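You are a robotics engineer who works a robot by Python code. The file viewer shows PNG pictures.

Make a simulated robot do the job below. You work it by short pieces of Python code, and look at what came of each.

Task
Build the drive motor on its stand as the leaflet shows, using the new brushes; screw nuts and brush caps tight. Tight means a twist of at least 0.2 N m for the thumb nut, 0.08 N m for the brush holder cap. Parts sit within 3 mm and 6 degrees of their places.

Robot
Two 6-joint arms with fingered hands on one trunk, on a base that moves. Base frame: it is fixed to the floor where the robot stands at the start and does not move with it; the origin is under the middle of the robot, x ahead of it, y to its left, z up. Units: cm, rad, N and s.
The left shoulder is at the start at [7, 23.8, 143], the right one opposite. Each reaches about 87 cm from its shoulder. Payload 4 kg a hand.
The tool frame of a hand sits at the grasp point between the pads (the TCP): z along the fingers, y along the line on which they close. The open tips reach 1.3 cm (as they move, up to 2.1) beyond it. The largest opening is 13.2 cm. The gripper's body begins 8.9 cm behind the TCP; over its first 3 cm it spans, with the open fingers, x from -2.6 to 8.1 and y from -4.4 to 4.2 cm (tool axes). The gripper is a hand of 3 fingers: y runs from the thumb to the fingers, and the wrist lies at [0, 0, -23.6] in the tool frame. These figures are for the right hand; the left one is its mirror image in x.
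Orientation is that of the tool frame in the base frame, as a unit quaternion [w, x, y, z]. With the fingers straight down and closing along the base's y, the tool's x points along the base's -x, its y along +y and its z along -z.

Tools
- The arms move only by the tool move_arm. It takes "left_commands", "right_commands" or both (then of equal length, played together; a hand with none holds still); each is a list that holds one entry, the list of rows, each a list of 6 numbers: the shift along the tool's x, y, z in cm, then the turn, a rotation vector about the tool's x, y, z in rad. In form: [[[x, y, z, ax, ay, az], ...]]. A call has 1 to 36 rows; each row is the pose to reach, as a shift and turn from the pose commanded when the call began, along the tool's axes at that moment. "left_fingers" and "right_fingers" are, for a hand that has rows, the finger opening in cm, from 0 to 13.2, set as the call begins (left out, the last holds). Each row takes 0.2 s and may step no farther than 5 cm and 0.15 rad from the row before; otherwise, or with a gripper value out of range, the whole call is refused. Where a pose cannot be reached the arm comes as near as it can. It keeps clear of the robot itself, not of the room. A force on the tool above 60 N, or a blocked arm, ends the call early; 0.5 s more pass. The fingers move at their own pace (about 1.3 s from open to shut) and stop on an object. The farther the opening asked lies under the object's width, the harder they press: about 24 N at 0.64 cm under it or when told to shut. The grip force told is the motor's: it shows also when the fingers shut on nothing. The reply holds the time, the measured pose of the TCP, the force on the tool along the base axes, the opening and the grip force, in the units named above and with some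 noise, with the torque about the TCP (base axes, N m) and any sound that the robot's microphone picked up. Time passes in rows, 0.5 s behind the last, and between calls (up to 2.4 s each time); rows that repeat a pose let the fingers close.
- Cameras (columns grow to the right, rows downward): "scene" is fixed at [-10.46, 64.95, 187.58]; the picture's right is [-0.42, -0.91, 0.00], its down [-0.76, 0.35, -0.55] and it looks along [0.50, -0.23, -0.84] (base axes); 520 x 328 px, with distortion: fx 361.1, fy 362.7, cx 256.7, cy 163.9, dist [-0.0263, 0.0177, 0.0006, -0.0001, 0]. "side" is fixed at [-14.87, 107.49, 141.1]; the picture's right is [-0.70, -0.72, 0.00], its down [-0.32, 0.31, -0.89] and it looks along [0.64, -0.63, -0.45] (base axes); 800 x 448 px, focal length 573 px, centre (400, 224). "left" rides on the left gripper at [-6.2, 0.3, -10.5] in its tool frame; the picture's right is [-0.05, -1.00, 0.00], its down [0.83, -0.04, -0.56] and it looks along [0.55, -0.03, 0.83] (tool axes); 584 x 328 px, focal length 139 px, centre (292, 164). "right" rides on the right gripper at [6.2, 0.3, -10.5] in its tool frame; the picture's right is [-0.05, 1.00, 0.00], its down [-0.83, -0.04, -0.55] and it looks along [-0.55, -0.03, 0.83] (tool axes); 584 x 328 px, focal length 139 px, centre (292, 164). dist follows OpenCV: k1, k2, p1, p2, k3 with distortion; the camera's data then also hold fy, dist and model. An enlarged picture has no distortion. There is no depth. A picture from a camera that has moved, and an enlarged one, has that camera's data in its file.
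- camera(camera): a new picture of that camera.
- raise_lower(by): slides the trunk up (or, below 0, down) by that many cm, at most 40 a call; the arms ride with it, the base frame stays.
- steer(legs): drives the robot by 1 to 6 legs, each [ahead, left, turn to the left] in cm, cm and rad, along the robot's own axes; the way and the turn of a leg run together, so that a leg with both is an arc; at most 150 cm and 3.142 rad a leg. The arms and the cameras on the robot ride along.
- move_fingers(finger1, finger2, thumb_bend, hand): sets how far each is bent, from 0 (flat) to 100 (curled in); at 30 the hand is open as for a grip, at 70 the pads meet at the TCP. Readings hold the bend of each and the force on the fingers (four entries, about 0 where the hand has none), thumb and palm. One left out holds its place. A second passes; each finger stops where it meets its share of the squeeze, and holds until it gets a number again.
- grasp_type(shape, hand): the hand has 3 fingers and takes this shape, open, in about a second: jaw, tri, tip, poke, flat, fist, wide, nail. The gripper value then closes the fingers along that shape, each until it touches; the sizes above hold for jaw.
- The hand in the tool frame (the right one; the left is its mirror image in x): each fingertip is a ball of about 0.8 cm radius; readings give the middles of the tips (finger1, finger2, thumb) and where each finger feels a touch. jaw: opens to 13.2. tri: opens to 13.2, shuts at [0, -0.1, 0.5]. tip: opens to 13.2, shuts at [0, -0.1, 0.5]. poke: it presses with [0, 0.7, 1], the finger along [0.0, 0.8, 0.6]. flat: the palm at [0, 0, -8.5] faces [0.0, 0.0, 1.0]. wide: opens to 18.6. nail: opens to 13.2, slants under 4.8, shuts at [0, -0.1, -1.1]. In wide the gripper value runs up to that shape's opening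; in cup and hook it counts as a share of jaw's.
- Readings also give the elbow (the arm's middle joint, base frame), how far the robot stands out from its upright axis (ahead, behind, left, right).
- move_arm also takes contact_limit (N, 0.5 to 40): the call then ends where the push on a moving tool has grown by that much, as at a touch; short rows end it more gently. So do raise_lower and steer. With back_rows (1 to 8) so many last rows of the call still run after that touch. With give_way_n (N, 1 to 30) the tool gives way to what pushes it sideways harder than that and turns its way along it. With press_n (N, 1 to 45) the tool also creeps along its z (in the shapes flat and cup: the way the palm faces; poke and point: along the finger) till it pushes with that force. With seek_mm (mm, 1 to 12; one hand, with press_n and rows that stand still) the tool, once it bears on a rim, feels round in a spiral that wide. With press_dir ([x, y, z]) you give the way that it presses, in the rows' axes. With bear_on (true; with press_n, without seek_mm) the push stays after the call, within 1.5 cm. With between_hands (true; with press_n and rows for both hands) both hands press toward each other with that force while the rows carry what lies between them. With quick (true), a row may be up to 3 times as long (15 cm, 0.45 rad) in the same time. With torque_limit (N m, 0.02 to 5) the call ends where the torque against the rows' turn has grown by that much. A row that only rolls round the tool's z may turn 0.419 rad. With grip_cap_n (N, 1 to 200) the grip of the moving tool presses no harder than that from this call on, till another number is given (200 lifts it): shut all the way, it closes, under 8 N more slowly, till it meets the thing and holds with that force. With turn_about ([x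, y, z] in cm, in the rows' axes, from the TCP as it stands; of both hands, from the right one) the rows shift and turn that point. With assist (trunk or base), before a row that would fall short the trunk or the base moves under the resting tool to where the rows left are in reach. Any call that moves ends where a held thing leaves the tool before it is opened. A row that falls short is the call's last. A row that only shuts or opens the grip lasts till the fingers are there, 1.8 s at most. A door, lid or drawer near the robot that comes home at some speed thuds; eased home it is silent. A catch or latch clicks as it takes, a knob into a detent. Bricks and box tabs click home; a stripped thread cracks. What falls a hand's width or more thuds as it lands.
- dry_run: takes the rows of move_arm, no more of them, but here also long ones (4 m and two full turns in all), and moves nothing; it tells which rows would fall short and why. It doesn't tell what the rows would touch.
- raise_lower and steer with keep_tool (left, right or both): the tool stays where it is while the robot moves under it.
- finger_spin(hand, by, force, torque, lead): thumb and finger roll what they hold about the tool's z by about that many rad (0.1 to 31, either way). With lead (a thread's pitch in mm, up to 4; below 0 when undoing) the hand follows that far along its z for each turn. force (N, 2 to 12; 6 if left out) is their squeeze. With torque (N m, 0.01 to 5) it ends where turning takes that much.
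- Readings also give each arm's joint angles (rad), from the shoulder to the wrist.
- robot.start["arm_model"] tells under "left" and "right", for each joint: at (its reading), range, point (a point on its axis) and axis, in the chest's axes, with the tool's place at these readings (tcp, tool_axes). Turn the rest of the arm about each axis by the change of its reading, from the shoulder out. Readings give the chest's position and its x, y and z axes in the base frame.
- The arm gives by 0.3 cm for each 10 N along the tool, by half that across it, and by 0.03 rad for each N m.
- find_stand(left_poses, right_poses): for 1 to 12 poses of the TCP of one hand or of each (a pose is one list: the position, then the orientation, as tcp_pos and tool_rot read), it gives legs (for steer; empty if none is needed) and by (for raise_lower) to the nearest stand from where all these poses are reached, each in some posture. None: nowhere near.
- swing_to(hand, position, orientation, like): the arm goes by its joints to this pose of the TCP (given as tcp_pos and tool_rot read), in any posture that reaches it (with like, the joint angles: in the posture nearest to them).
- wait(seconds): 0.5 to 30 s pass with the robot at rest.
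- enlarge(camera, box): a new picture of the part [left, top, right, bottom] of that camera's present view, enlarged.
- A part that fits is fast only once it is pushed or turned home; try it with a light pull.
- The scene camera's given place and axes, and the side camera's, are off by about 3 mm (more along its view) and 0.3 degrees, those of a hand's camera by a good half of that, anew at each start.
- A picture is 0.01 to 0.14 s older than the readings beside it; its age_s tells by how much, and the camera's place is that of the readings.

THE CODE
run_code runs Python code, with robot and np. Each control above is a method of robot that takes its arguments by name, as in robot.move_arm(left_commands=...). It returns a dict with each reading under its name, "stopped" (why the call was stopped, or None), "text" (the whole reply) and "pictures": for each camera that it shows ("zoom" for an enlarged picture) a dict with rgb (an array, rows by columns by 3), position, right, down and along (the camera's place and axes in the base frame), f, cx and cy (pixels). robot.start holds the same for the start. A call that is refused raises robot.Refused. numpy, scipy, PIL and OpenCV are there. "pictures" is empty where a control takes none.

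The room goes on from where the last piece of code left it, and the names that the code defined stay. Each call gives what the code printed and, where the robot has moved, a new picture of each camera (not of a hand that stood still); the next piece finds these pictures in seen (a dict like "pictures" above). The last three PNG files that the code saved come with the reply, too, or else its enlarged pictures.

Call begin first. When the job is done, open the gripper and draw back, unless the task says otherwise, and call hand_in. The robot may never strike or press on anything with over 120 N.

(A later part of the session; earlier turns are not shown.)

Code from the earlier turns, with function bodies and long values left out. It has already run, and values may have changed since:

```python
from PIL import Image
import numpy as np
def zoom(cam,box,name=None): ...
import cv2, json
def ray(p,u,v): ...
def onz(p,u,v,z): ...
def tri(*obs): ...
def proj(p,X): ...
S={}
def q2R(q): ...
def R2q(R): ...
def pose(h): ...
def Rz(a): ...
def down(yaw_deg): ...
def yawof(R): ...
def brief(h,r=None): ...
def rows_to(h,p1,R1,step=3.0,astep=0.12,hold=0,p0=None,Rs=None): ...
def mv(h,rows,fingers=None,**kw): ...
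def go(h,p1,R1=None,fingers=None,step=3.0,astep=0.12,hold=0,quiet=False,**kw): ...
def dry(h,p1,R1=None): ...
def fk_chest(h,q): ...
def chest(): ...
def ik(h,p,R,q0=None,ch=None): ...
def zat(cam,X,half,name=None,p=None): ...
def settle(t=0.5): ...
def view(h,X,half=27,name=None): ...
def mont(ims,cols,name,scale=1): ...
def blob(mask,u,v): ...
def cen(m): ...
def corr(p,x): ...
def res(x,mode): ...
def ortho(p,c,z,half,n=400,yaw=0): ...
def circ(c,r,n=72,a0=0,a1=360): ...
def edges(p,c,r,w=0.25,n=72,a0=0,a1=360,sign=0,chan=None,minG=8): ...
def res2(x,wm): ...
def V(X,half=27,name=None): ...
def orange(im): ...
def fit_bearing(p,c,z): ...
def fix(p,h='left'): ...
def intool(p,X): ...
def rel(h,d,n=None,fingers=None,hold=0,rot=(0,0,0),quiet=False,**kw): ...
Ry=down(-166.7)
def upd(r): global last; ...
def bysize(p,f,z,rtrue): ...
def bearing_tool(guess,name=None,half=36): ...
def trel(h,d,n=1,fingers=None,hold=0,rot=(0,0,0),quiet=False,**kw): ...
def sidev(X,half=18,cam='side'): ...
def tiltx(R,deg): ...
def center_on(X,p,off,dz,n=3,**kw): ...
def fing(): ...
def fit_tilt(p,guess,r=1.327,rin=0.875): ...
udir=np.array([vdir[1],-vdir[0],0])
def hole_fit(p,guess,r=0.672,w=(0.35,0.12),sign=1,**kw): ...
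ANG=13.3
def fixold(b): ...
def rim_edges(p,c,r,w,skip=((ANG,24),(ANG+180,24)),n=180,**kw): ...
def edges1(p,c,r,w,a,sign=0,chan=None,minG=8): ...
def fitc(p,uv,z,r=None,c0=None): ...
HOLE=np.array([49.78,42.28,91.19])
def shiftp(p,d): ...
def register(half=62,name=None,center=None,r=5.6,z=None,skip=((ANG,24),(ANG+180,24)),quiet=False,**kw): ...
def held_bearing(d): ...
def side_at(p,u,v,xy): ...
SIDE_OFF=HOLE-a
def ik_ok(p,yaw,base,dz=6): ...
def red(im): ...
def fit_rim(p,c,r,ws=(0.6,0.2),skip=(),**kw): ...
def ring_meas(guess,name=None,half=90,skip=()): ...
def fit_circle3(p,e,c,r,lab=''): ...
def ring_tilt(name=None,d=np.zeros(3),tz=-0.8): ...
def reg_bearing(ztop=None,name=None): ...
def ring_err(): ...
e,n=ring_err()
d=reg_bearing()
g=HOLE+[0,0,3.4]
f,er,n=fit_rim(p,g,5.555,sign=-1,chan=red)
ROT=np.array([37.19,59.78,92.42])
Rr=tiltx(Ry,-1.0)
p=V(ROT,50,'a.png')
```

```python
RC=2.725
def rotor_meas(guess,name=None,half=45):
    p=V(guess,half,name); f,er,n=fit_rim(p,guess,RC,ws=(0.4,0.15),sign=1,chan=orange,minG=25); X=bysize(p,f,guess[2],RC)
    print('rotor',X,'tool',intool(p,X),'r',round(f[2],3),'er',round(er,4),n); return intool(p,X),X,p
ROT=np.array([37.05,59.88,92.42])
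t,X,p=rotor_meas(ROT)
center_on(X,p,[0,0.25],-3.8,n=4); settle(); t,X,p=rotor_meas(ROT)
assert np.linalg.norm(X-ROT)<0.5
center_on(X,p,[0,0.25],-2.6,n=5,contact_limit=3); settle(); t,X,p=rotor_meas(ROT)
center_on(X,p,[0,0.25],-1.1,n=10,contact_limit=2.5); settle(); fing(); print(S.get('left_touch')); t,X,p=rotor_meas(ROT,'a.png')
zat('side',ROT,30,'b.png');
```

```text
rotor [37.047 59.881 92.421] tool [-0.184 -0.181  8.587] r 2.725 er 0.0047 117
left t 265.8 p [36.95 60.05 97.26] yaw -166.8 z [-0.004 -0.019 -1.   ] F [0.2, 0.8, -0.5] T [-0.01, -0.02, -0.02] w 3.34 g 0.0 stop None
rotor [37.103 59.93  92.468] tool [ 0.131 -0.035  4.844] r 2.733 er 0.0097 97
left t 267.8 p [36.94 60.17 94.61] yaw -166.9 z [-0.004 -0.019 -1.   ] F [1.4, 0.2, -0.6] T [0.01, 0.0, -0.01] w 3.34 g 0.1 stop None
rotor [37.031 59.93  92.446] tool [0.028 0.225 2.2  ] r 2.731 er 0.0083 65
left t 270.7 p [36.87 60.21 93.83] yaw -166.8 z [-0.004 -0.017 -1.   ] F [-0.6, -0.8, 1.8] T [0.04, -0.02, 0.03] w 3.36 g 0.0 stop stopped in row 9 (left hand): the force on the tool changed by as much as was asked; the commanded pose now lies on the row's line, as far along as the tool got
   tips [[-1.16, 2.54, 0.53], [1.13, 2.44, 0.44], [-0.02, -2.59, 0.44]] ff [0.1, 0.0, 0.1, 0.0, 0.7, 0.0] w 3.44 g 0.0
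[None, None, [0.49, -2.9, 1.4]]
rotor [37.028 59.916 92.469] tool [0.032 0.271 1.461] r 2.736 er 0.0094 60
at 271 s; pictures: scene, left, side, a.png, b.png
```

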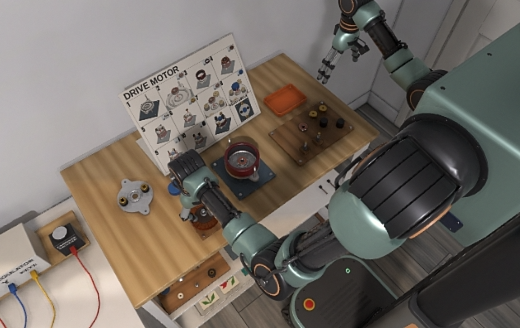

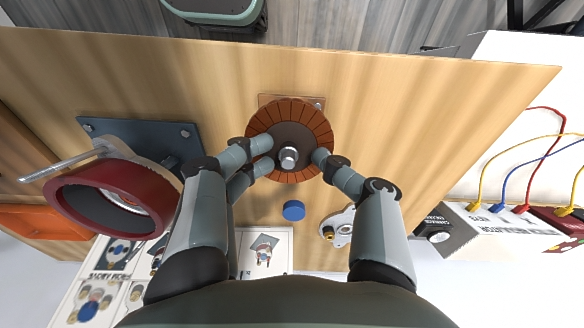

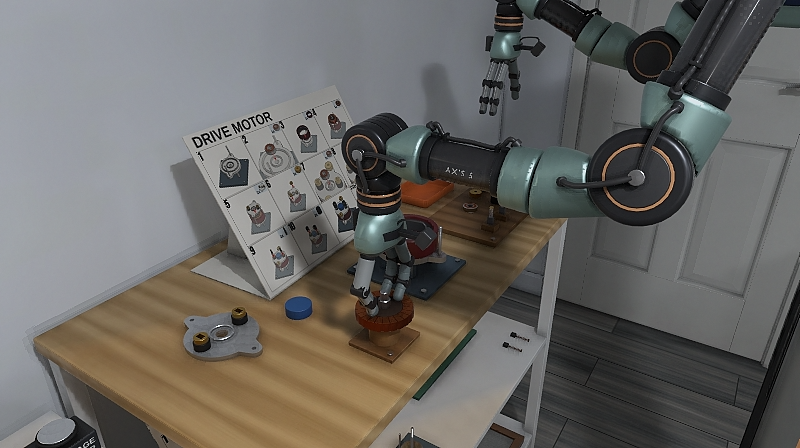

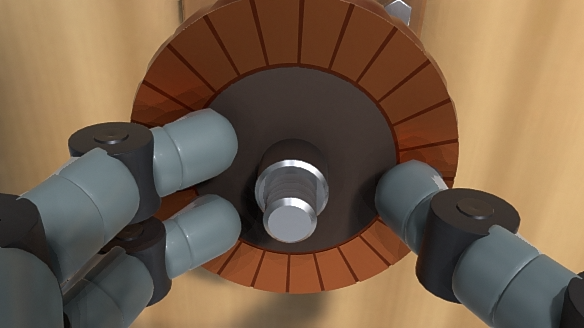

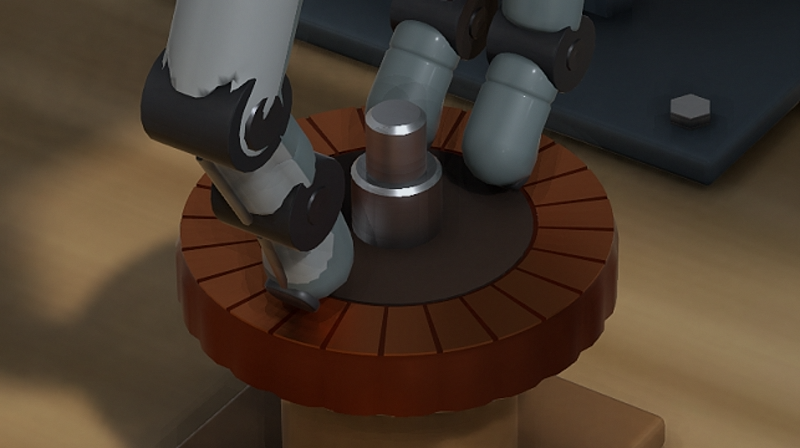

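```python
r=trel('left',[0,0,0],1,fingers=1.6,hold=4); fing()
r=trel('left',[0,0,0],1,hold=4,press_n=3); fing()
r=trel('left',[0,0,0],1,fingers=0,hold=6,grip_cap_n=16,press_n=3); fing(); print(r.get('left_touch'))
def rotor_tilt(name=None,d=np.zeros(3),tz=1.4):
    P,R=pose('left'); g=P+R@[0,0.25,tz]; p=shiftp(V(g,45,name),d); g=g+d
    f,er,n=fit_rim(p,g,RC,ws=(0.4,0.15),sign=1,chan=orange,minG=25); c=np.array([f[0],f[1],g[2]])
    X=bysize(p,f,g[2],RC); print('   rotor flat fit',X,'tool',intool(p,X),n,round(er,4))
    e=rim_edges(p,c,f[2],0.15,(),sign=1,chan=orange,minG=25); return fit_circle3(p,e,c,RC,'rotor'),X,p
rotor_tilt()
r=rel('left',[0,0,0.8],n=4); settle(1.5); fing(); print(S['left_mean force'],S.get('left_touch'))
rotor_tilt('a.png'); zat('side',ROT,30,'b.png');
```

```text
left t 273.3 p [37.08 60.1  93.99] yaw -166.8 z [-0.004 -0.019 -1.   ] F [-0.7, -1.0, 0.0] T [-0.03, -0.01, -0.01] w 1.53 g 1.2 stop None
   tips [[-1.16, 1.46, 0.48], [1.23, 1.52, 0.37], [-0.03, -1.52, 0.34]] ff [0.9, 0.0, 0.0, 0.0, 0.1, 0.0] w 1.53 g 1.2
left t 274.1 p [37.06 60.11 93.99] yaw -166.8 z [-0.004 -0.019 -1.   ] F [0.2, -0.6, -0.5] T [0.03, 0.0, 0.03] w 1.52 g 0.0 stop stopped in row 2 (left hand): the held thing left the tool; the commanded pose is now the measured one
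   tips [[-1.2, 1.63, 0.5], [1.2, 1.54, 0.63], [-0.03, -1.7, 0.36]] ff [0.2, 0.0, 0.0, 0.1, 0.2, 0.0] w 1.52 g 0.0
left t 276.0 p [37.05 60.25 93.76] yaw -166.9 z [-0.004 -0.017 -1.   ] F [-3.1, -0.1, 3.9] T [0.05, 0.02, -0.01] w 0.96 g 15.8 stop None
   tips [[-1.23, 1.24, 0.5], [1.14, 1.13, 0.44], [-0.09, -1.11, 0.32]] ff [8.8, 7.0, 0.0, 0.0, 17.0, 0.1] w 0.96 g 15.8
[[-0.77, 0.97, 0.47], [0.69, 0.88, 0.53], [0.0, -0.74, 0.49]]
   rotor flat fit [37.106 59.904 92.491] tool [0.003 0.279 1.367] 46 0.0071
   rotor centre [37.077 59.891 92.454] tool [-0.028  0.285  1.403] tilt deg [-1.5   -1.125] er 0.005
left t 277.1 p [37.02 60.21 94.25] yaw -166.8 z [-0.004 -0.019 -1.   ] F [0.2, 1.0, -5.0] T [0.0, 0.03, -0.03] w 0.95 g 15.4 stop None
   tips [[-1.23, 1.24, 0.5], [1.14, 1.13, 0.44], [-0.09, -1.11, 0.32]] ff [8.6, 7.4, 0.1, 0.0, 13.1, 0.0] w 0.89 g 16.4
[0.31, -0.05, -5.0] [[-0.66, 1.01, 0.53], [0.71, 0.78, 0.5], [-0.1, -0.49, 0.39]]
   rotor flat fit [37.177 59.977 92.789] tool [0.07  0.231 1.508] 45 0.0056
   rotor centre [37.073 59.911 92.859] tool [-0.047  0.272  1.439] tilt deg [-1.343 -2.158] er 0.0051
at 279 s; pictures: scene, left, side, a.png, b.png
```

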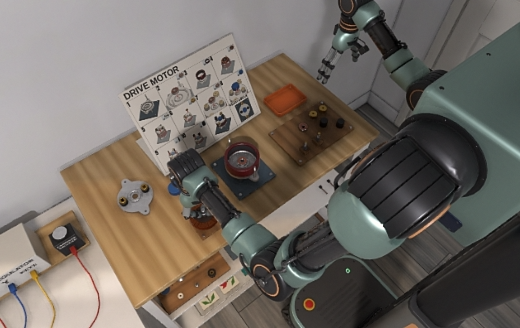

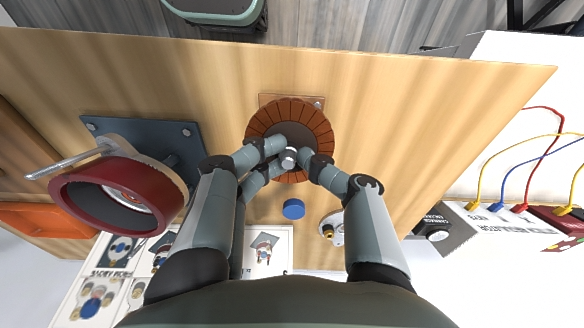

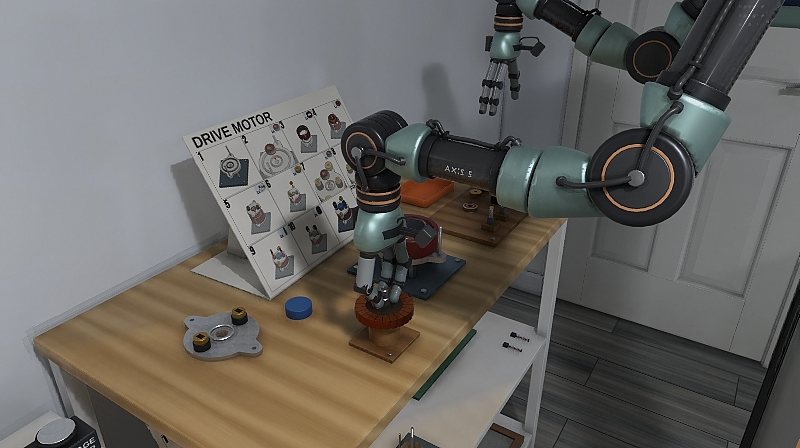

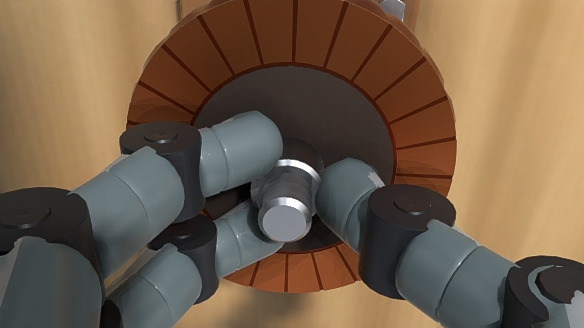

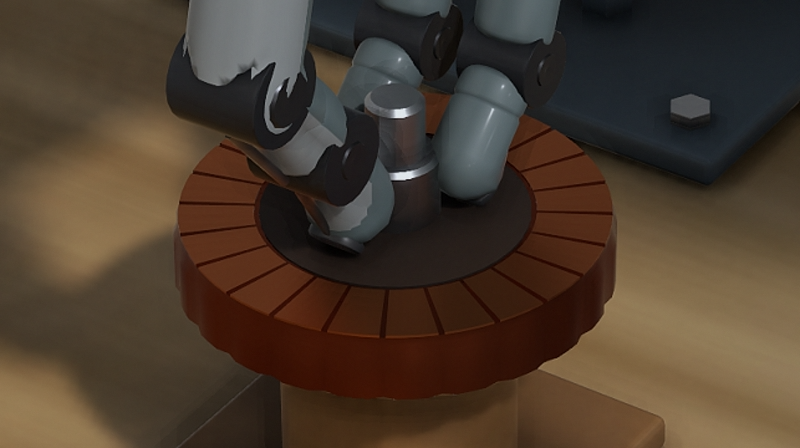

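```python
settle(3); rotor_tilt(); fing()
rows=[[0,0,z,0,0,0] for z in(-0.4,0,-0.4,0,-0.4,0,-0.4,0)]
r=mv('left',rows); brief('left'); settle(2); fing(); rotor_tilt('a.png'); zat('side',ROT,30,'b.png');
```

```text
rotor flat fit [37.169 59.984 92.775] tool [0.073 0.229 1.511] 45 0.0069
   rotor centre [37.066 59.915 92.869] tool [-0.044  0.275  1.419] tilt deg [-0.741 -2.209] er 0.0046
   tips [[-1.23, 1.24, 0.5], [1.14, 1.13, 0.44], [-0.09, -1.11, 0.32]] ff [8.5, 7.3, 0.0, 0.0, 13.2, 0.1] w 0.89 g 16.8
left t 283.7 p [37.06 60.24 94.2 ] yaw -166.8 z [-0.004 -0.019 -1.   ] F [-0.4, 0.1, -5.4] T [-0.02, 0.03, 0.03] w 0.85 g 16.0 stop None
   tips [[-1.23, 1.24, 0.5], [1.14, 1.13, 0.44], [-0.09, -1.11, 0.32]] ff [8.9, 7.7, 0.0, 0.0, 12.9, 0.0] w 0.85 g 16.2
   rotor flat fit [37.167 60.009 92.81 ] tool [0.069 0.238 1.512] 46 0.0061
   rotor centre [37.064 59.944 92.883] tool [-0.047  0.279  1.44 ] tilt deg [-1.206 -2.121] er 0.0051
at 286 s; pictures: scene, side, a.png, b.png
```

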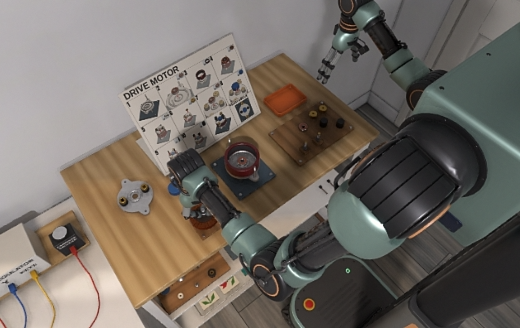

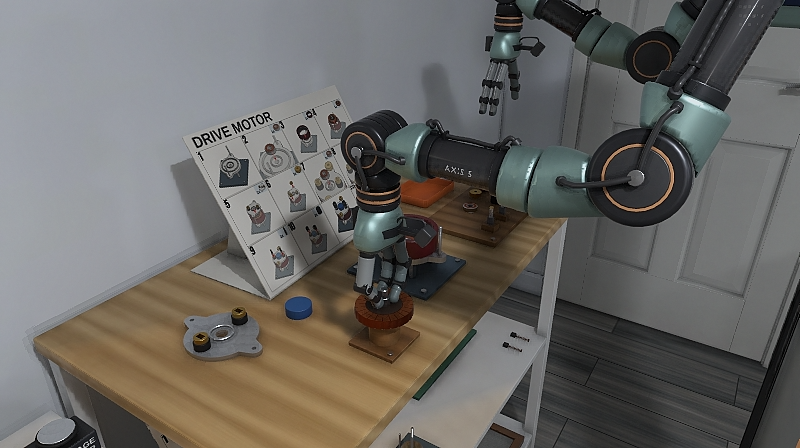

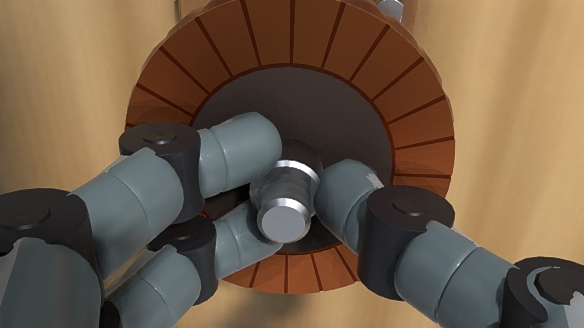

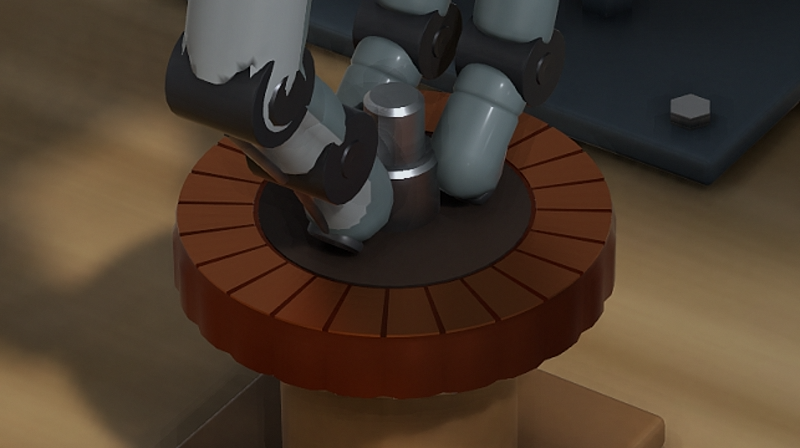

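```python
r=rel('left',[0,0,4.0],n=12); settle(1); fing(); print(S['left_mean force'])
x,X,p=rotor_tilt()
r=rel('left',[0,0,3.5],n=7); settle(1); fing()
x,X,p=rotor_tilt('a.png'); sz=zat('side',pose('left')[0]-[0,0,5],55,'b.png');
```

```text
left t 288.4 p [37.12 60.25 98.45] yaw -166.8 z [-0.004 -0.019 -1.   ] F [-0.2, 0.1, -6.1] T [0.03, 0.03, -0.02] w 0.84 g 16.1 stop None
   tips [[-1.23, 1.24, 0.5], [1.14, 1.13, 0.44], [-0.09, -1.11, 0.32]] ff [9.1, 7.7, 0.0, 0.0, 13.0, 0.1] w 0.84 g 16.1
[0.18, 0.26, -4.76]
   rotor flat fit [37.237 60.059 96.798] tool [0.099 0.201 1.567] 45 0.0071
   rotor centre [37.121 59.977 96.913] tool [-0.033  0.256  1.454] tilt deg [-0.594 -2.622] er 0.0053
left t 291.1 p [ 37.1   60.35 101.93] yaw -166.8 z [-0.004 -0.019 -1.   ] F [-0.1, -0.7, -5.3] T [0.02, -0.01, 0.01] w 0.84 g 15.4 stop None
   tips [[-1.23, 1.24, 0.5], [1.14, 1.13, 0.44], [-0.09, -1.11, 0.32]] ff [9.6, 7.7, 0.0, 0.0, 13.1, 0.1] w 0.84 g 16.3
   rotor flat fit [ 37.18   60.07  100.413] tool [0.091 0.204 1.56 ] 46 0.0074
   rotor centre [ 37.06   59.989 100.52 ] tool [-0.045  0.257  1.455] tilt deg [-0.908 -2.716] er 0.0037
at 292 s; pictures: scene, left, side, a.png, b.png
```

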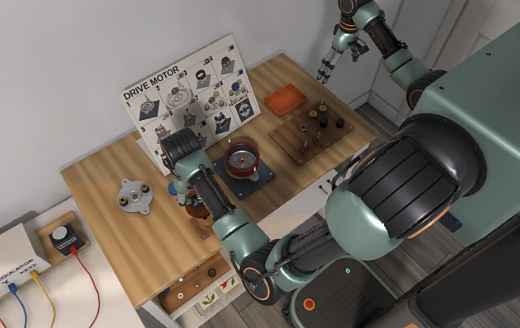

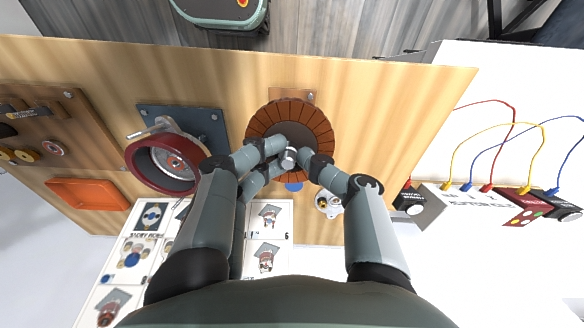

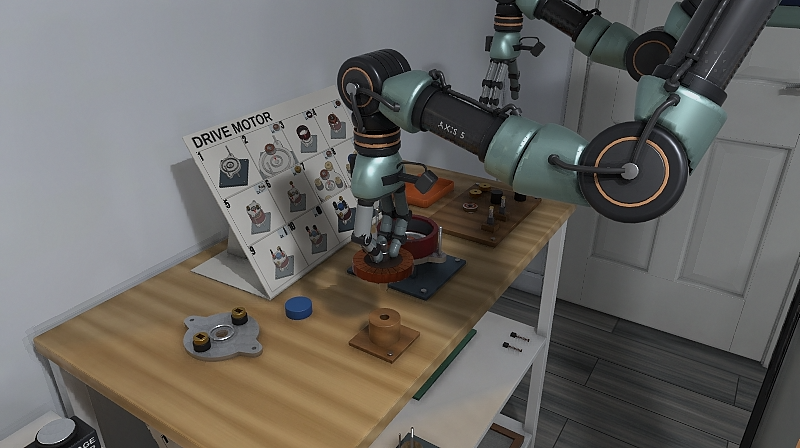

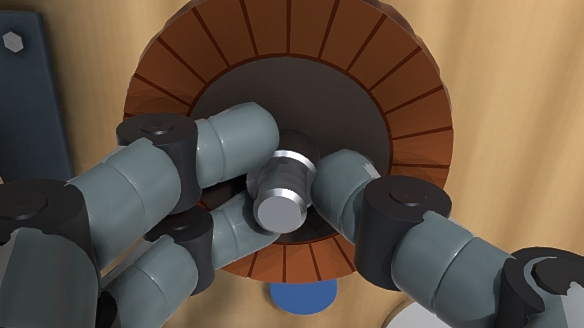

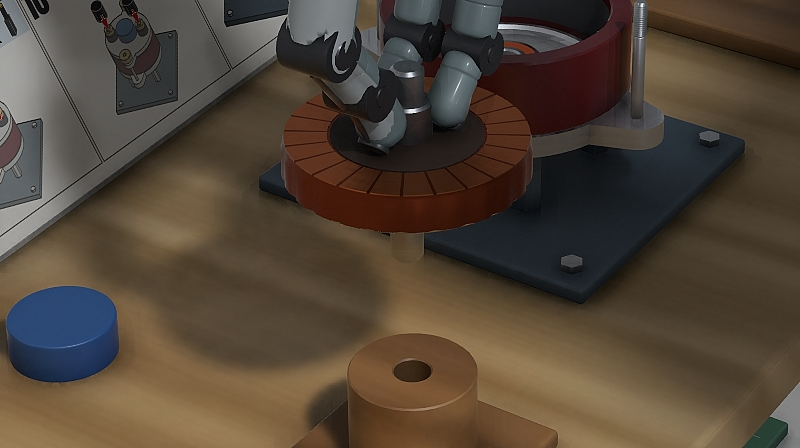

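```python
szo=dict(sz); szo['position']=sz['position']+SIDE_OFF
tp=side_at(szo,406,68,x[:3]); tt=side_at(szo,407.5,254,x[:3]); print(tp,tt,tp-tt, 'pedestal top',side_at(szo,412,371,ROT))
def shaft_top(p,X):
    g=X+[0,0,2.58]; c=g.copy()
    for w in (0.2,0.1):
        e=edges(p,c,0.47,w,n=60,sign=0); f,er=fitc(p,e,c[2],c0=c); c[:2]=f[:2]
    return c,f[2],er
def rotor_axis(d=np.zeros(3),name=None):
    x,X,p=rotor_tilt(d=d,tz=1.45); pz=shiftp(V(x[:3]-d+[0,0,2.58],20,name),d)
    im=pz['rgb'].astype(int); u,v=proj(pz,x[:3]+[0,0,2.58])[0]; col=np.median(im[int(v)-4:int(v)+5,int(u)-4:int(u)+5].reshape(-1,3),0)
    m=blob(cv2.morphologyEx((np.abs(im-col).max(2)<9).astype(np.uint8),cv2.MORPH_OPEN,np.ones((5,5),np.uint8))>0,u,v); c=cen(m)
    T=onz(pz,*c,x[2]+2.58); n=(T-x[:3])/2.58; print('   top',T,'area',m.sum(),'axis tilt deg',np.degrees(n[:2])); return x[:3],n
C,n=rotor_axis(name='c.png')
P,R=pose('left')
r=go('left',[HOLE[0],HOLE[1]+0.25,102.0],R,step=0.9); settle(1); fing(); assert not r['stopped']
def reg_ring(name=None,half=70,skip=()):
    g=HOLE+[0,0,3.51]; p=V(g,half,name); f,er,k=fit_rim(p,g,5.555,ws=(0.5,0.2),sign=-1,chan=red,minG=40,skip=skip); X=bysize(p,f,g[2],5.555); d=g-X
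    print('  regRing shift',d,'r',round(f[2],3),'er',round(er,4),k); return d
d=reg_ring('a.png'); C,n=rotor_axis(d); print('tip',C-4.7*n-HOLE)
sz=zat('side',HOLE+[0,0,6],40,'b.png');
```

```text
[ 37.058  59.987 103.21 ] [37.09  60.021 95.673] [-0.031 -0.034  7.537] pedestal top [37.071 59.903 90.548]
   rotor flat fit [ 37.174  60.068 100.412] tool [0.085 0.204 1.561] 46 0.0076
   rotor centre [ 37.076  59.996 100.526] tool [-0.028  0.254  1.448] tilt deg [-0.065 -2.424] er 0.0049
   top [ 37.123  59.952 103.106] area 6020 axis tilt deg [ 1.05  -0.962]
left t 298.1 p [ 49.71  42.42 101.88] yaw -166.8 z [-0.004 -0.017 -1.   ] F [-0.1, -0.1, -5.1] T [0.06, 0.04, -0.02] w 0.84 g 16.0 stop None
   tips [[-1.23, 1.24, 0.5], [1.14, 1.13, 0.44], [-0.09, -1.11, 0.32]] ff [10.1, 7.9, 0.0, 0.1, 12.9, 0.0] w 0.84 g 15.6
  regRing shift [-0.066 -0.041  0.057] r 5.537 er 0.0064 64
   rotor flat fit [ 49.77   42.185 100.42 ] tool [0.107 0.195 1.594] 45 0.0084
   rotor centre [ 49.631  42.09  100.545] tool [-0.05   0.258  1.472] tilt deg [-0.987 -3.212] er 0.0045
   top [ 49.7    42.049 103.125] area 6015 axis tilt deg [ 1.528 -0.904]
tip [-0.274 -0.116  4.655]
at 299 s; pictures: scene, left, side, c.png, a.png, b.png
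```

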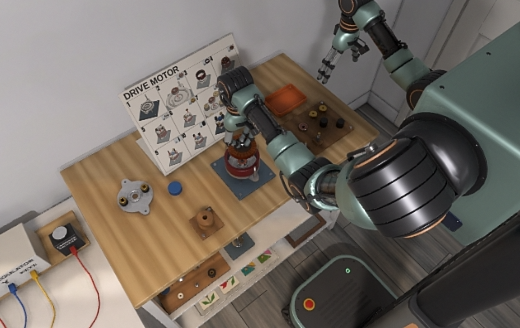

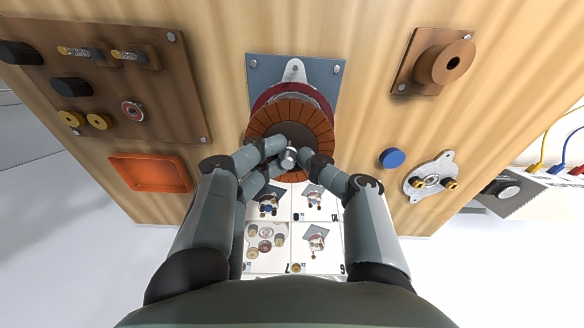

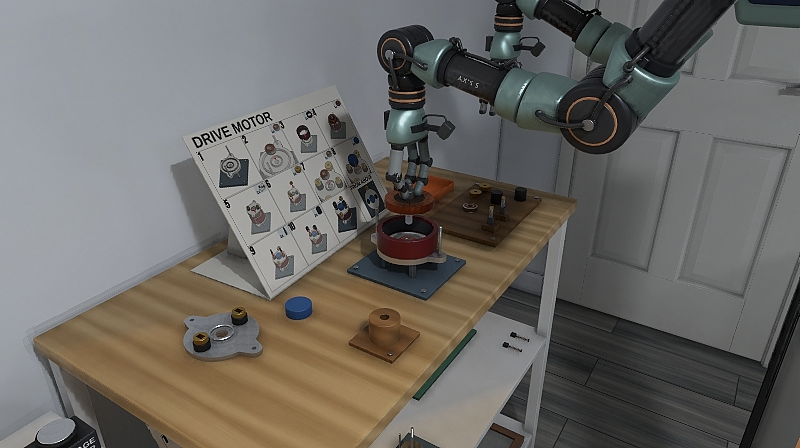

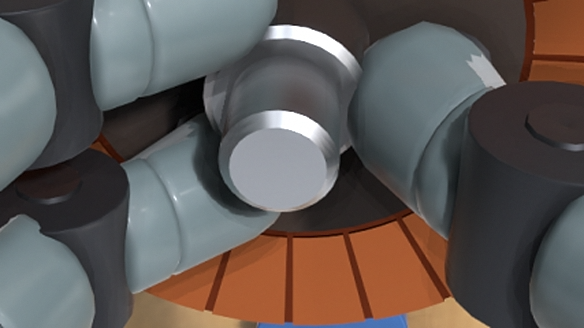

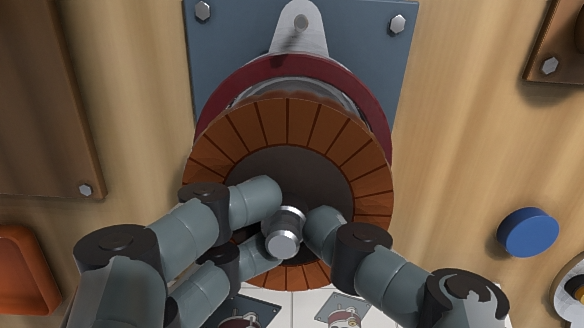

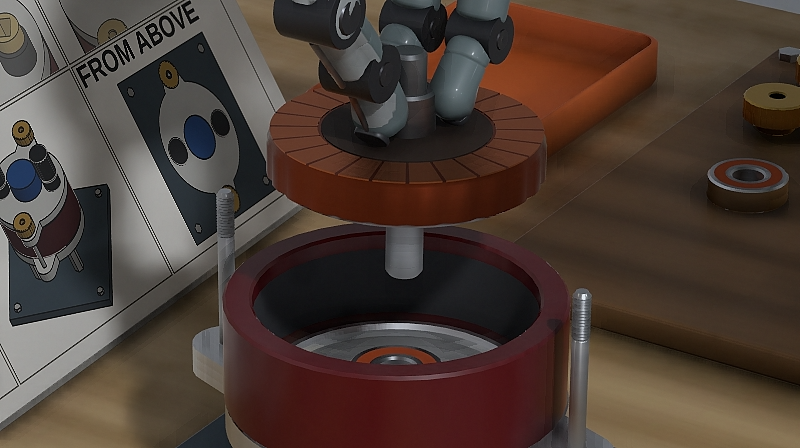

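```python
def side_lat(p,u,v,ref):
    """sideways offset (cm, along the picture's right) and height of a pixel, at the depth of ref"""
    q=dict(p); q['position']=p['position']+SIDE_OFF; X=side_at(q,u,v,ref); dv=(ref[:2]-q['position'][:2]); dv/=np.linalg.norm(dv); rt=np.array([dv[1],-dv[0]])
    return float((X[:2]-ref[:2])@rt),X[2],rt
print(side_lat(sz,404,270,HOLE),side_lat(sz,405,52,HOLE),side_lat(sz,396,361,HOLE))
nn=np.radians([0.5,-1.0]); nvec=np.array([nn[0],nn[1],1])
e=HOLE-C
rel('left',[e[0]+0.015,e[1]-0.025,-1.0],n=4,rot=np.cross(nvec,[0,0,1])); settle(1)
d=reg_ring(); C,n=rotor_axis(d); print('disc',C-HOLE)
sz=zat('side',HOLE+[0,0,6],40,'b.png');
```

```text
(0.17932975414195523, np.float64(95.70057336710286), array([-0.71 , -0.704])) (0.15852460511000596, np.float64(103.21394180829019), array([-0.71 , -0.704])) (-0.057049160296872105, np.float64(92.40955234365478), array([-0.71 , -0.704]))
left t 300.5 p [ 49.77  42.65 101.08] yaw -166.9 z [ 0.006 -0.034 -0.999] F [0.7, 0.3, -5.4] T [0.03, -0.02, -0.01] w 0.84 g 16.1 stop None
  regRing shift [-0.048 -0.081 -0.04 ] r 5.568 er 0.0071 70
   rotor flat fit [49.899 42.271 99.547] tool [0.07  0.215 1.541] 45 0.0064
   rotor centre [49.808 42.217 99.614] tool [-0.031  0.249  1.475] tilt deg [-1.034 -1.788] er 0.0046
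   top [ 49.838  42.207 102.194] area 5978 axis tilt deg [ 0.672 -0.229]
disc [ 0.028 -0.063  8.424]
at 302 s; pictures: scene, left, side, b.png
```

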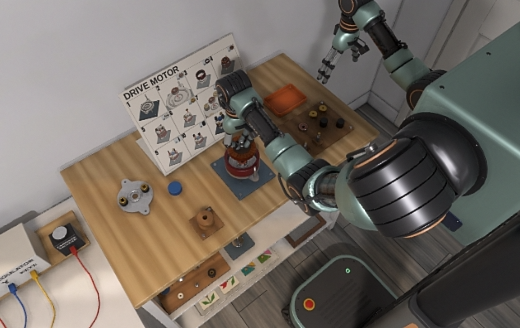

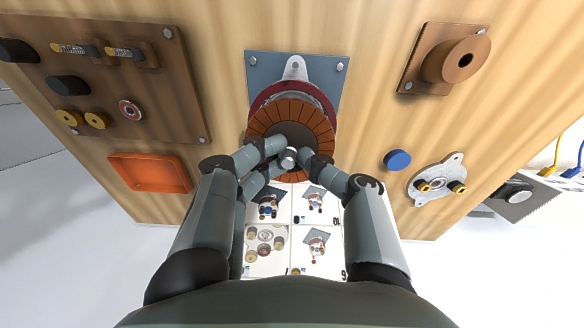

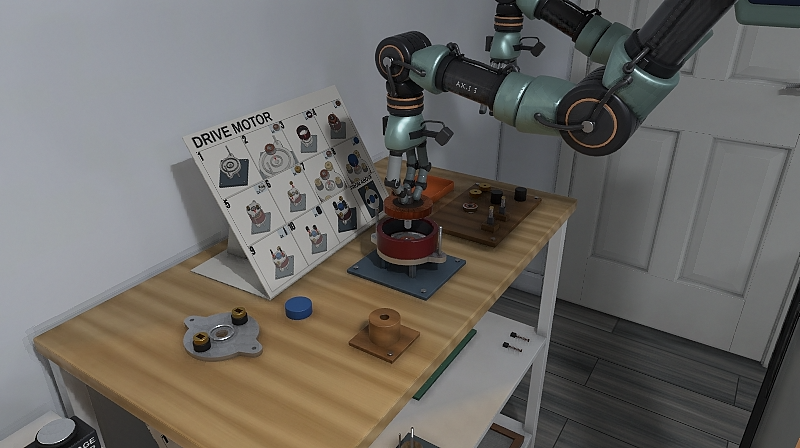

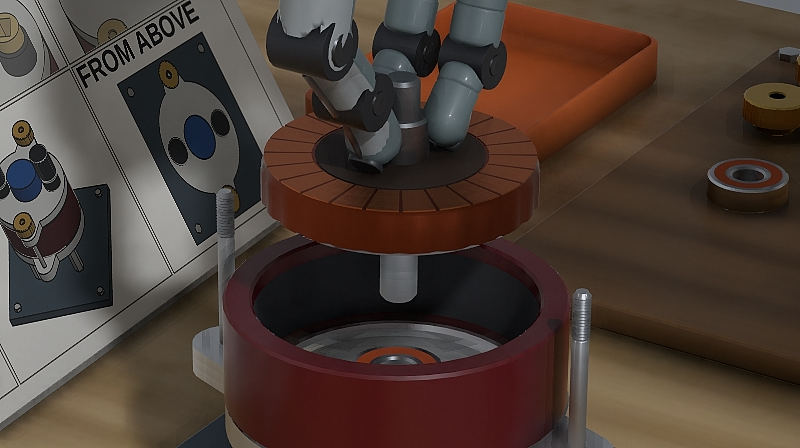

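```python
print(side_lat(sz,398.5,294,HOLE),side_lat(sz,401,78,HOLE))
e=HOLE-C
rel('left',[e[0],e[1],-2.1],n=6,contact_limit=3); settle(1)
for i in range(4):
    d=reg_ring('a.png'); C,n=rotor_axis(d); e=HOLE-C; print('disc',C-HOLE)
    if np.hypot(*e[:2])<0.08 or i==3: break
    rel('left',[0.7*e[0],0.7*e[1],0],n=2); settle()
sz=zat('side',HOLE+[0,0,5],30,'b.png');
```

```text
(0.009031064053605367, np.float64(94.84072667491355), array([-0.71 , -0.704])) (0.04065501448826953, np.float64(102.34288865694575), array([-0.71 , -0.704]))
left t 303.1 p [49.66 42.74 99.04] yaw -166.8 z [ 0.006 -0.034 -0.999] F [0.4, 0.5, -5.0] T [0.04, 0.01, -0.02] w 0.84 g 16.1 stop None
  regRing shift [-0.005 -0.065 -0.028] r 5.565 er 0.0051 74
   rotor flat fit [49.818 42.309 97.516] tool [0.07  0.215 1.544] 45 0.0069
   rotor centre [49.722 42.254 97.575] tool [-0.036  0.249  1.487] tilt deg [-1.419 -1.89 ] er 0.004
   top [ 49.769  42.241 100.155] area 5968 axis tilt deg [ 1.043 -0.279]
disc [-0.058 -0.026  6.385]
at 304 s; pictures: scene, left, side, a.png, b.png
```

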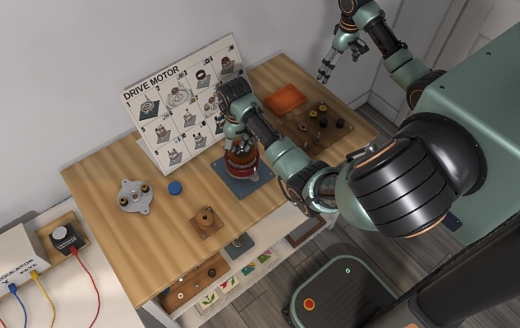

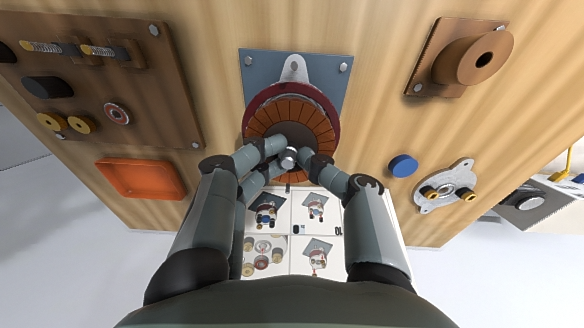

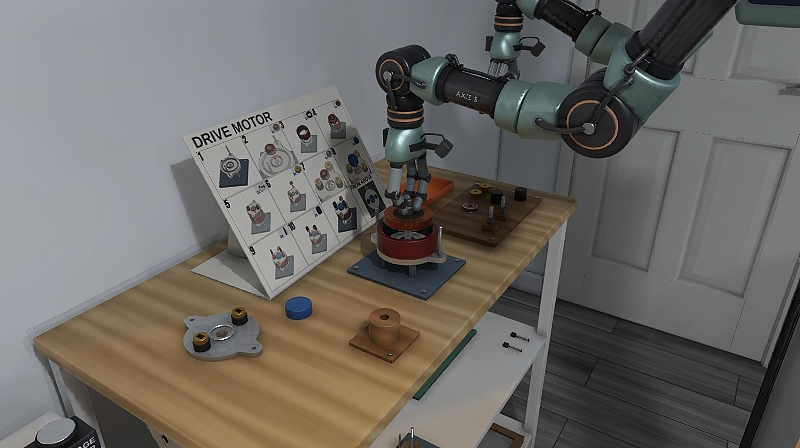

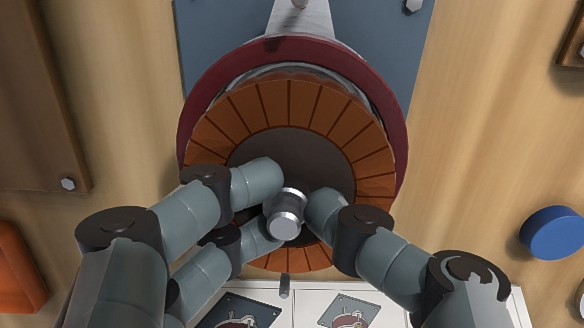

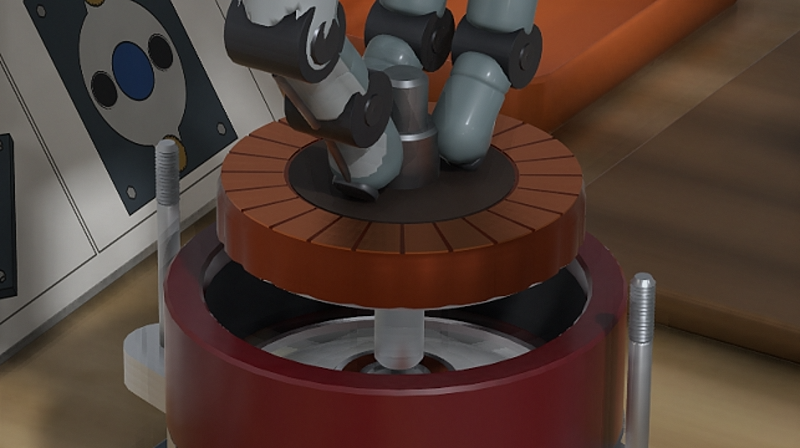

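```python
r=rel('left',[0.05,0.03,-1.4],n=12,contact_limit=3.5); settle(); print(S['left_mean force'])
d=reg_ring('a.png'); C,n=rotor_axis(d); print('disc',C-HOLE)
if not r['stopped']:
    e=HOLE-C
    r=rel('left',[0.5*e[0],0.5*e[1],-2.6],n=18,contact_limit=5); settle(); print(S['left_mean force'])
    d=reg_ring('a.png'); C,n=rotor_axis(d); print('disc',C-HOLE)
sz=zat('side',HOLE+[0,0,4],30,'b.png');
```

```text
left t 307.0 p [49.73 42.63 97.4 ] yaw -166.9 z [ 0.006 -0.034 -0.999] F [0.0, 0.1, -5.5] T [-0.03, 0.0, -0.01] w 0.85 g 15.8 stop None
[0.33, -0.08, -4.94]
  regRing shift [-0.015 -0.037  0.003] r 5.554 er 0.0096 102
   rotor flat fit [49.849 42.279 96.064] tool [-0.012  0.228  1.472] 44 0.0069
   rotor centre [49.828 42.269 96.041] tool [-0.035  0.232  1.496] tilt deg [-1.107 -0.681] er 0.0049
   top [49.864 42.318 98.621] area 5966 axis tilt deg [0.789 1.09 ]
disc [ 0.048 -0.011  4.851]
left t 311.5 p [49.84 42.68 95.38] yaw -166.9 z [ 0.006 -0.034 -0.999] F [-0.6, 0.1, -2.7] T [0.03, -0.04, -0.02] w 0.77 g 15.9 stop stopped in row 18 (left hand): the force on the tool changed by as much as was asked; the commanded pose now lies on the row's line, as far along as the tool got
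[-0.29, -0.18, -2.32]
  regRing shift [-0.058 -0.038  0.036] r 5.537 er 0.008 109
   rotor flat fit [49.88  42.365 93.973] tool [0.05  0.206 1.561] 43 0.0063
   rotor centre [49.799 42.317 94.046] tool [-0.04   0.236  1.489] tilt deg [-0.845 -1.296] er 0.0048
   top [49.848 42.348 96.626] area 6000 axis tilt deg [1.093 0.699]
disc [0.019 0.037 2.856]
at 312 s; pictures: scene, left, side, a.png, b.png
```

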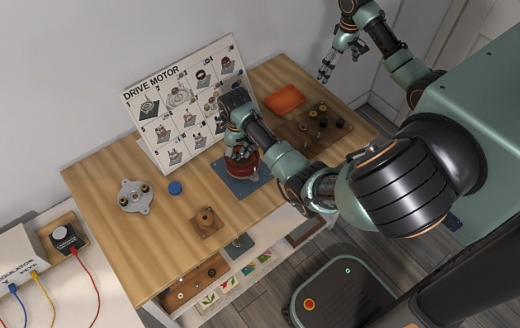

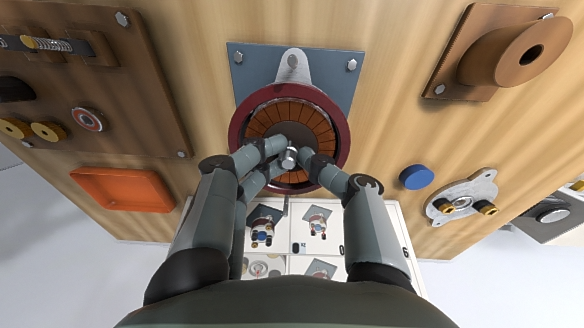

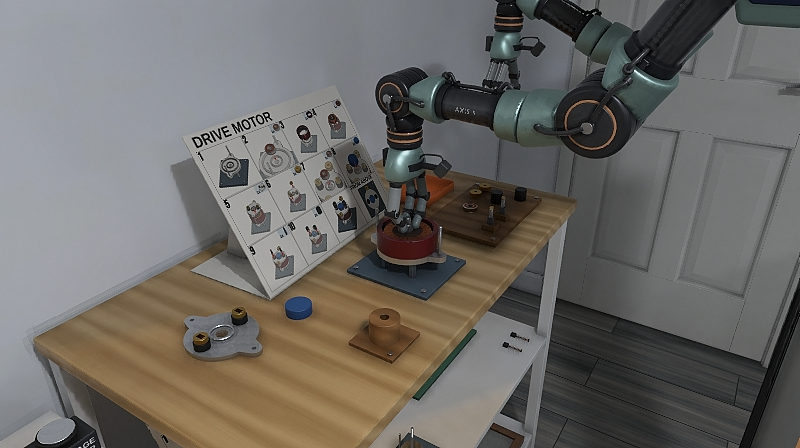

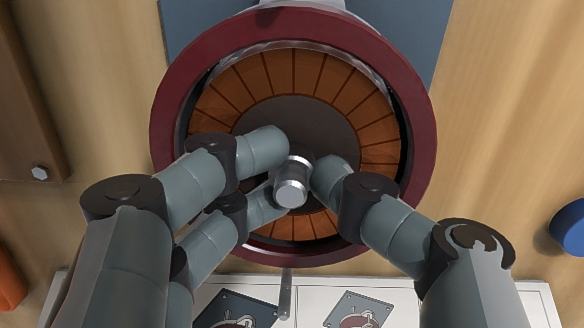

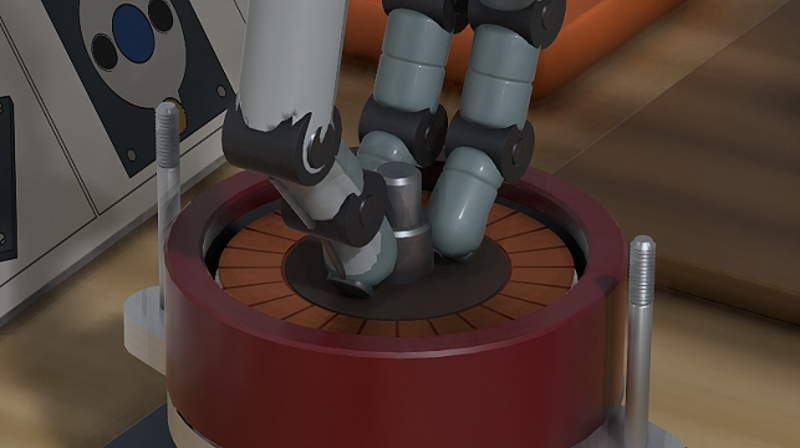

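```python
r=trel('left',[0,0,0],1,hold=6,press_n=6); print(S['left_mean force'])
r=trel('left',[0,0,0],1,fingers=3.4,hold=4); fing()
r=rel('left',[0,0,5.5],n=6); settle()
go('left',[HOLE[0],HOLE[1],101],Ry,fingers=9); settle()
d=reg_ring('a.png'); g=HOLE+[0,0,2.87]; p=shiftp(V(g,40),d); f,er,k=fit_rim(p,g,RC,ws=(0.4,0.15),sign=1,chan=orange,minG=25); print(bysize(p,f,g[2],2.735)-HOLE,er,k)
studv=[shiftp(V(HOLE+[0,0,4],75),d)]
sz=zat('side',HOLE+[0,0,4],30,'b.png');
```

```text
left t 313.6 p [49.81 42.66 95.36] yaw -166.9 z [ 0.006 -0.034 -0.999] F [0.8, 1.1, -0.1] T [0.02, -0.02, -0.02] w 0.78 g 15.5 stop None
[0.44, 0.53, 0.8]
left t 316.4 p [49.76 42.58 95.52] yaw -166.9 z [ 0.006 -0.034 -0.999] F [-0.5, 0.0, 0.7] T [0.02, -0.02, 0.02] w 3.36 g 0.1 stop None
   tips [[-1.23, 2.52, 0.55], [1.22, 2.46, 0.58], [-0.01, -2.59, 0.37]] ff [0.0, 0.1, 0.0, 0.0, 0.4, 0.1] w 3.36 g 0.1
left t 318.0 p [ 49.87  42.41 100.75] yaw -166.8 z [ 0.004 -0.036 -0.999] F [0.8, -0.5, -1.2] T [-0.02, 0.01, -0.02] w 3.36 g 0.0 stop None
left t 319.2 p [ 49.62  42.46 101.1 ] yaw -166.8 z [ 0.    -0.002 -1.   ] F [-0.6, 0.3, 0.6] T [0.01, 0.03, -0.01] w 8.27 g 0.1 stop None
  regRing shift [-0.01  -0.032 -0.083] r 5.582 er 0.012 140
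[-0.01  -0.015  2.773] 0.004726588269952536 115
at 320 s; pictures: scene, left, side, a.png, b.png
```

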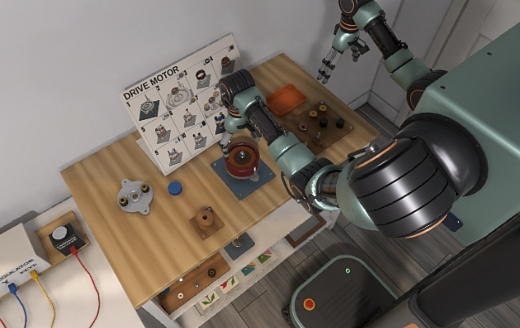

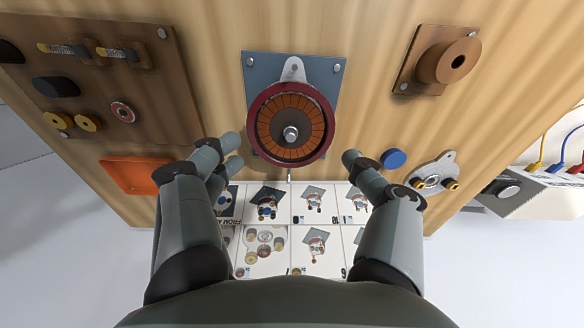

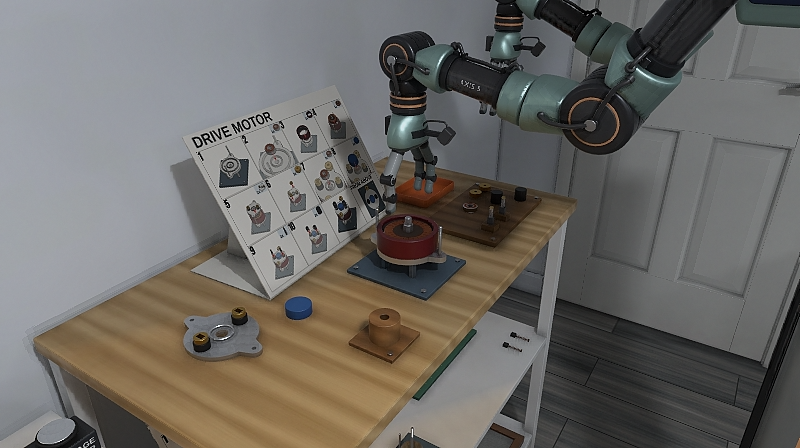

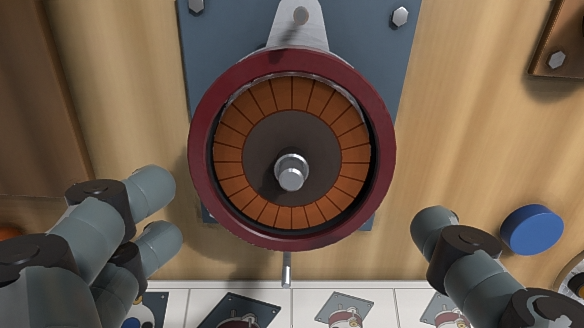

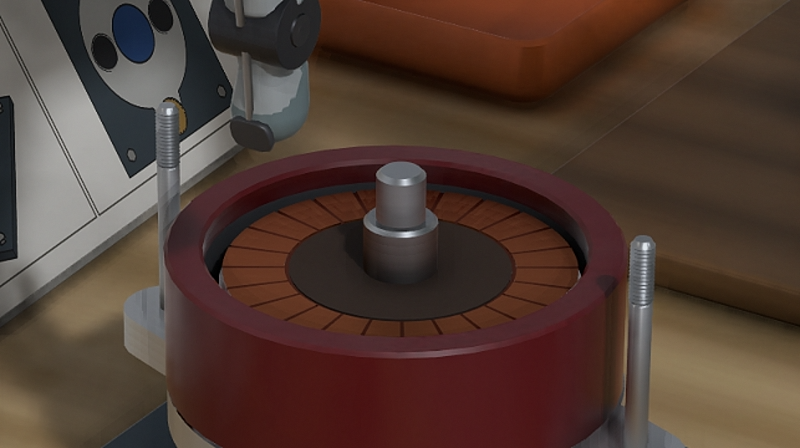

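```python
ST=[HOLE+6.6*udir+[0,0,5.5],HOLE-6.6*udir+[0,0,5.5]]
stv=[]
for yaw in(-166.7,-110,-230):
    go('left',[HOLE[0],HOLE[1],101],down(yaw),fingers=9,astep=0.14,quiet=True); settle()
    d=reg_ring(); stv.append([shiftp(V(s-d,14),d) for s in ST])
ims=[]
for v in stv:
    for p,s in zip(v,ST):
        im=p['rgb'].copy(); u,w=proj(p,s)[0]; cv2.drawMarker(im,(int(u),int(w)),(255,0,0),cv2.MARKER_CROSS,8,1); ims.append(im); print(u,w)
mont(ims,2,'a.png')
```

```text
regRing shift [-0.132 -0.061 -0.003] r 5.556 er 0.0119 146
  regRing shift [-0.048 -0.009  0.026] r 5.546 er 0.0093 151
  regRing shift [-0.033  0.018  0.076] r 5.53 er 0.0096 149
289.78010820437595 177.09239059428342
297.970560750932 191.35433468287533
293.86129599479034 175.27373796101367
293.0083811419639 186.7867907667311
293.8153871078811 168.51441154001125
304.52344087329436 167.16825169304036
at 327 s; pictures: scene, left, side, a.png
```

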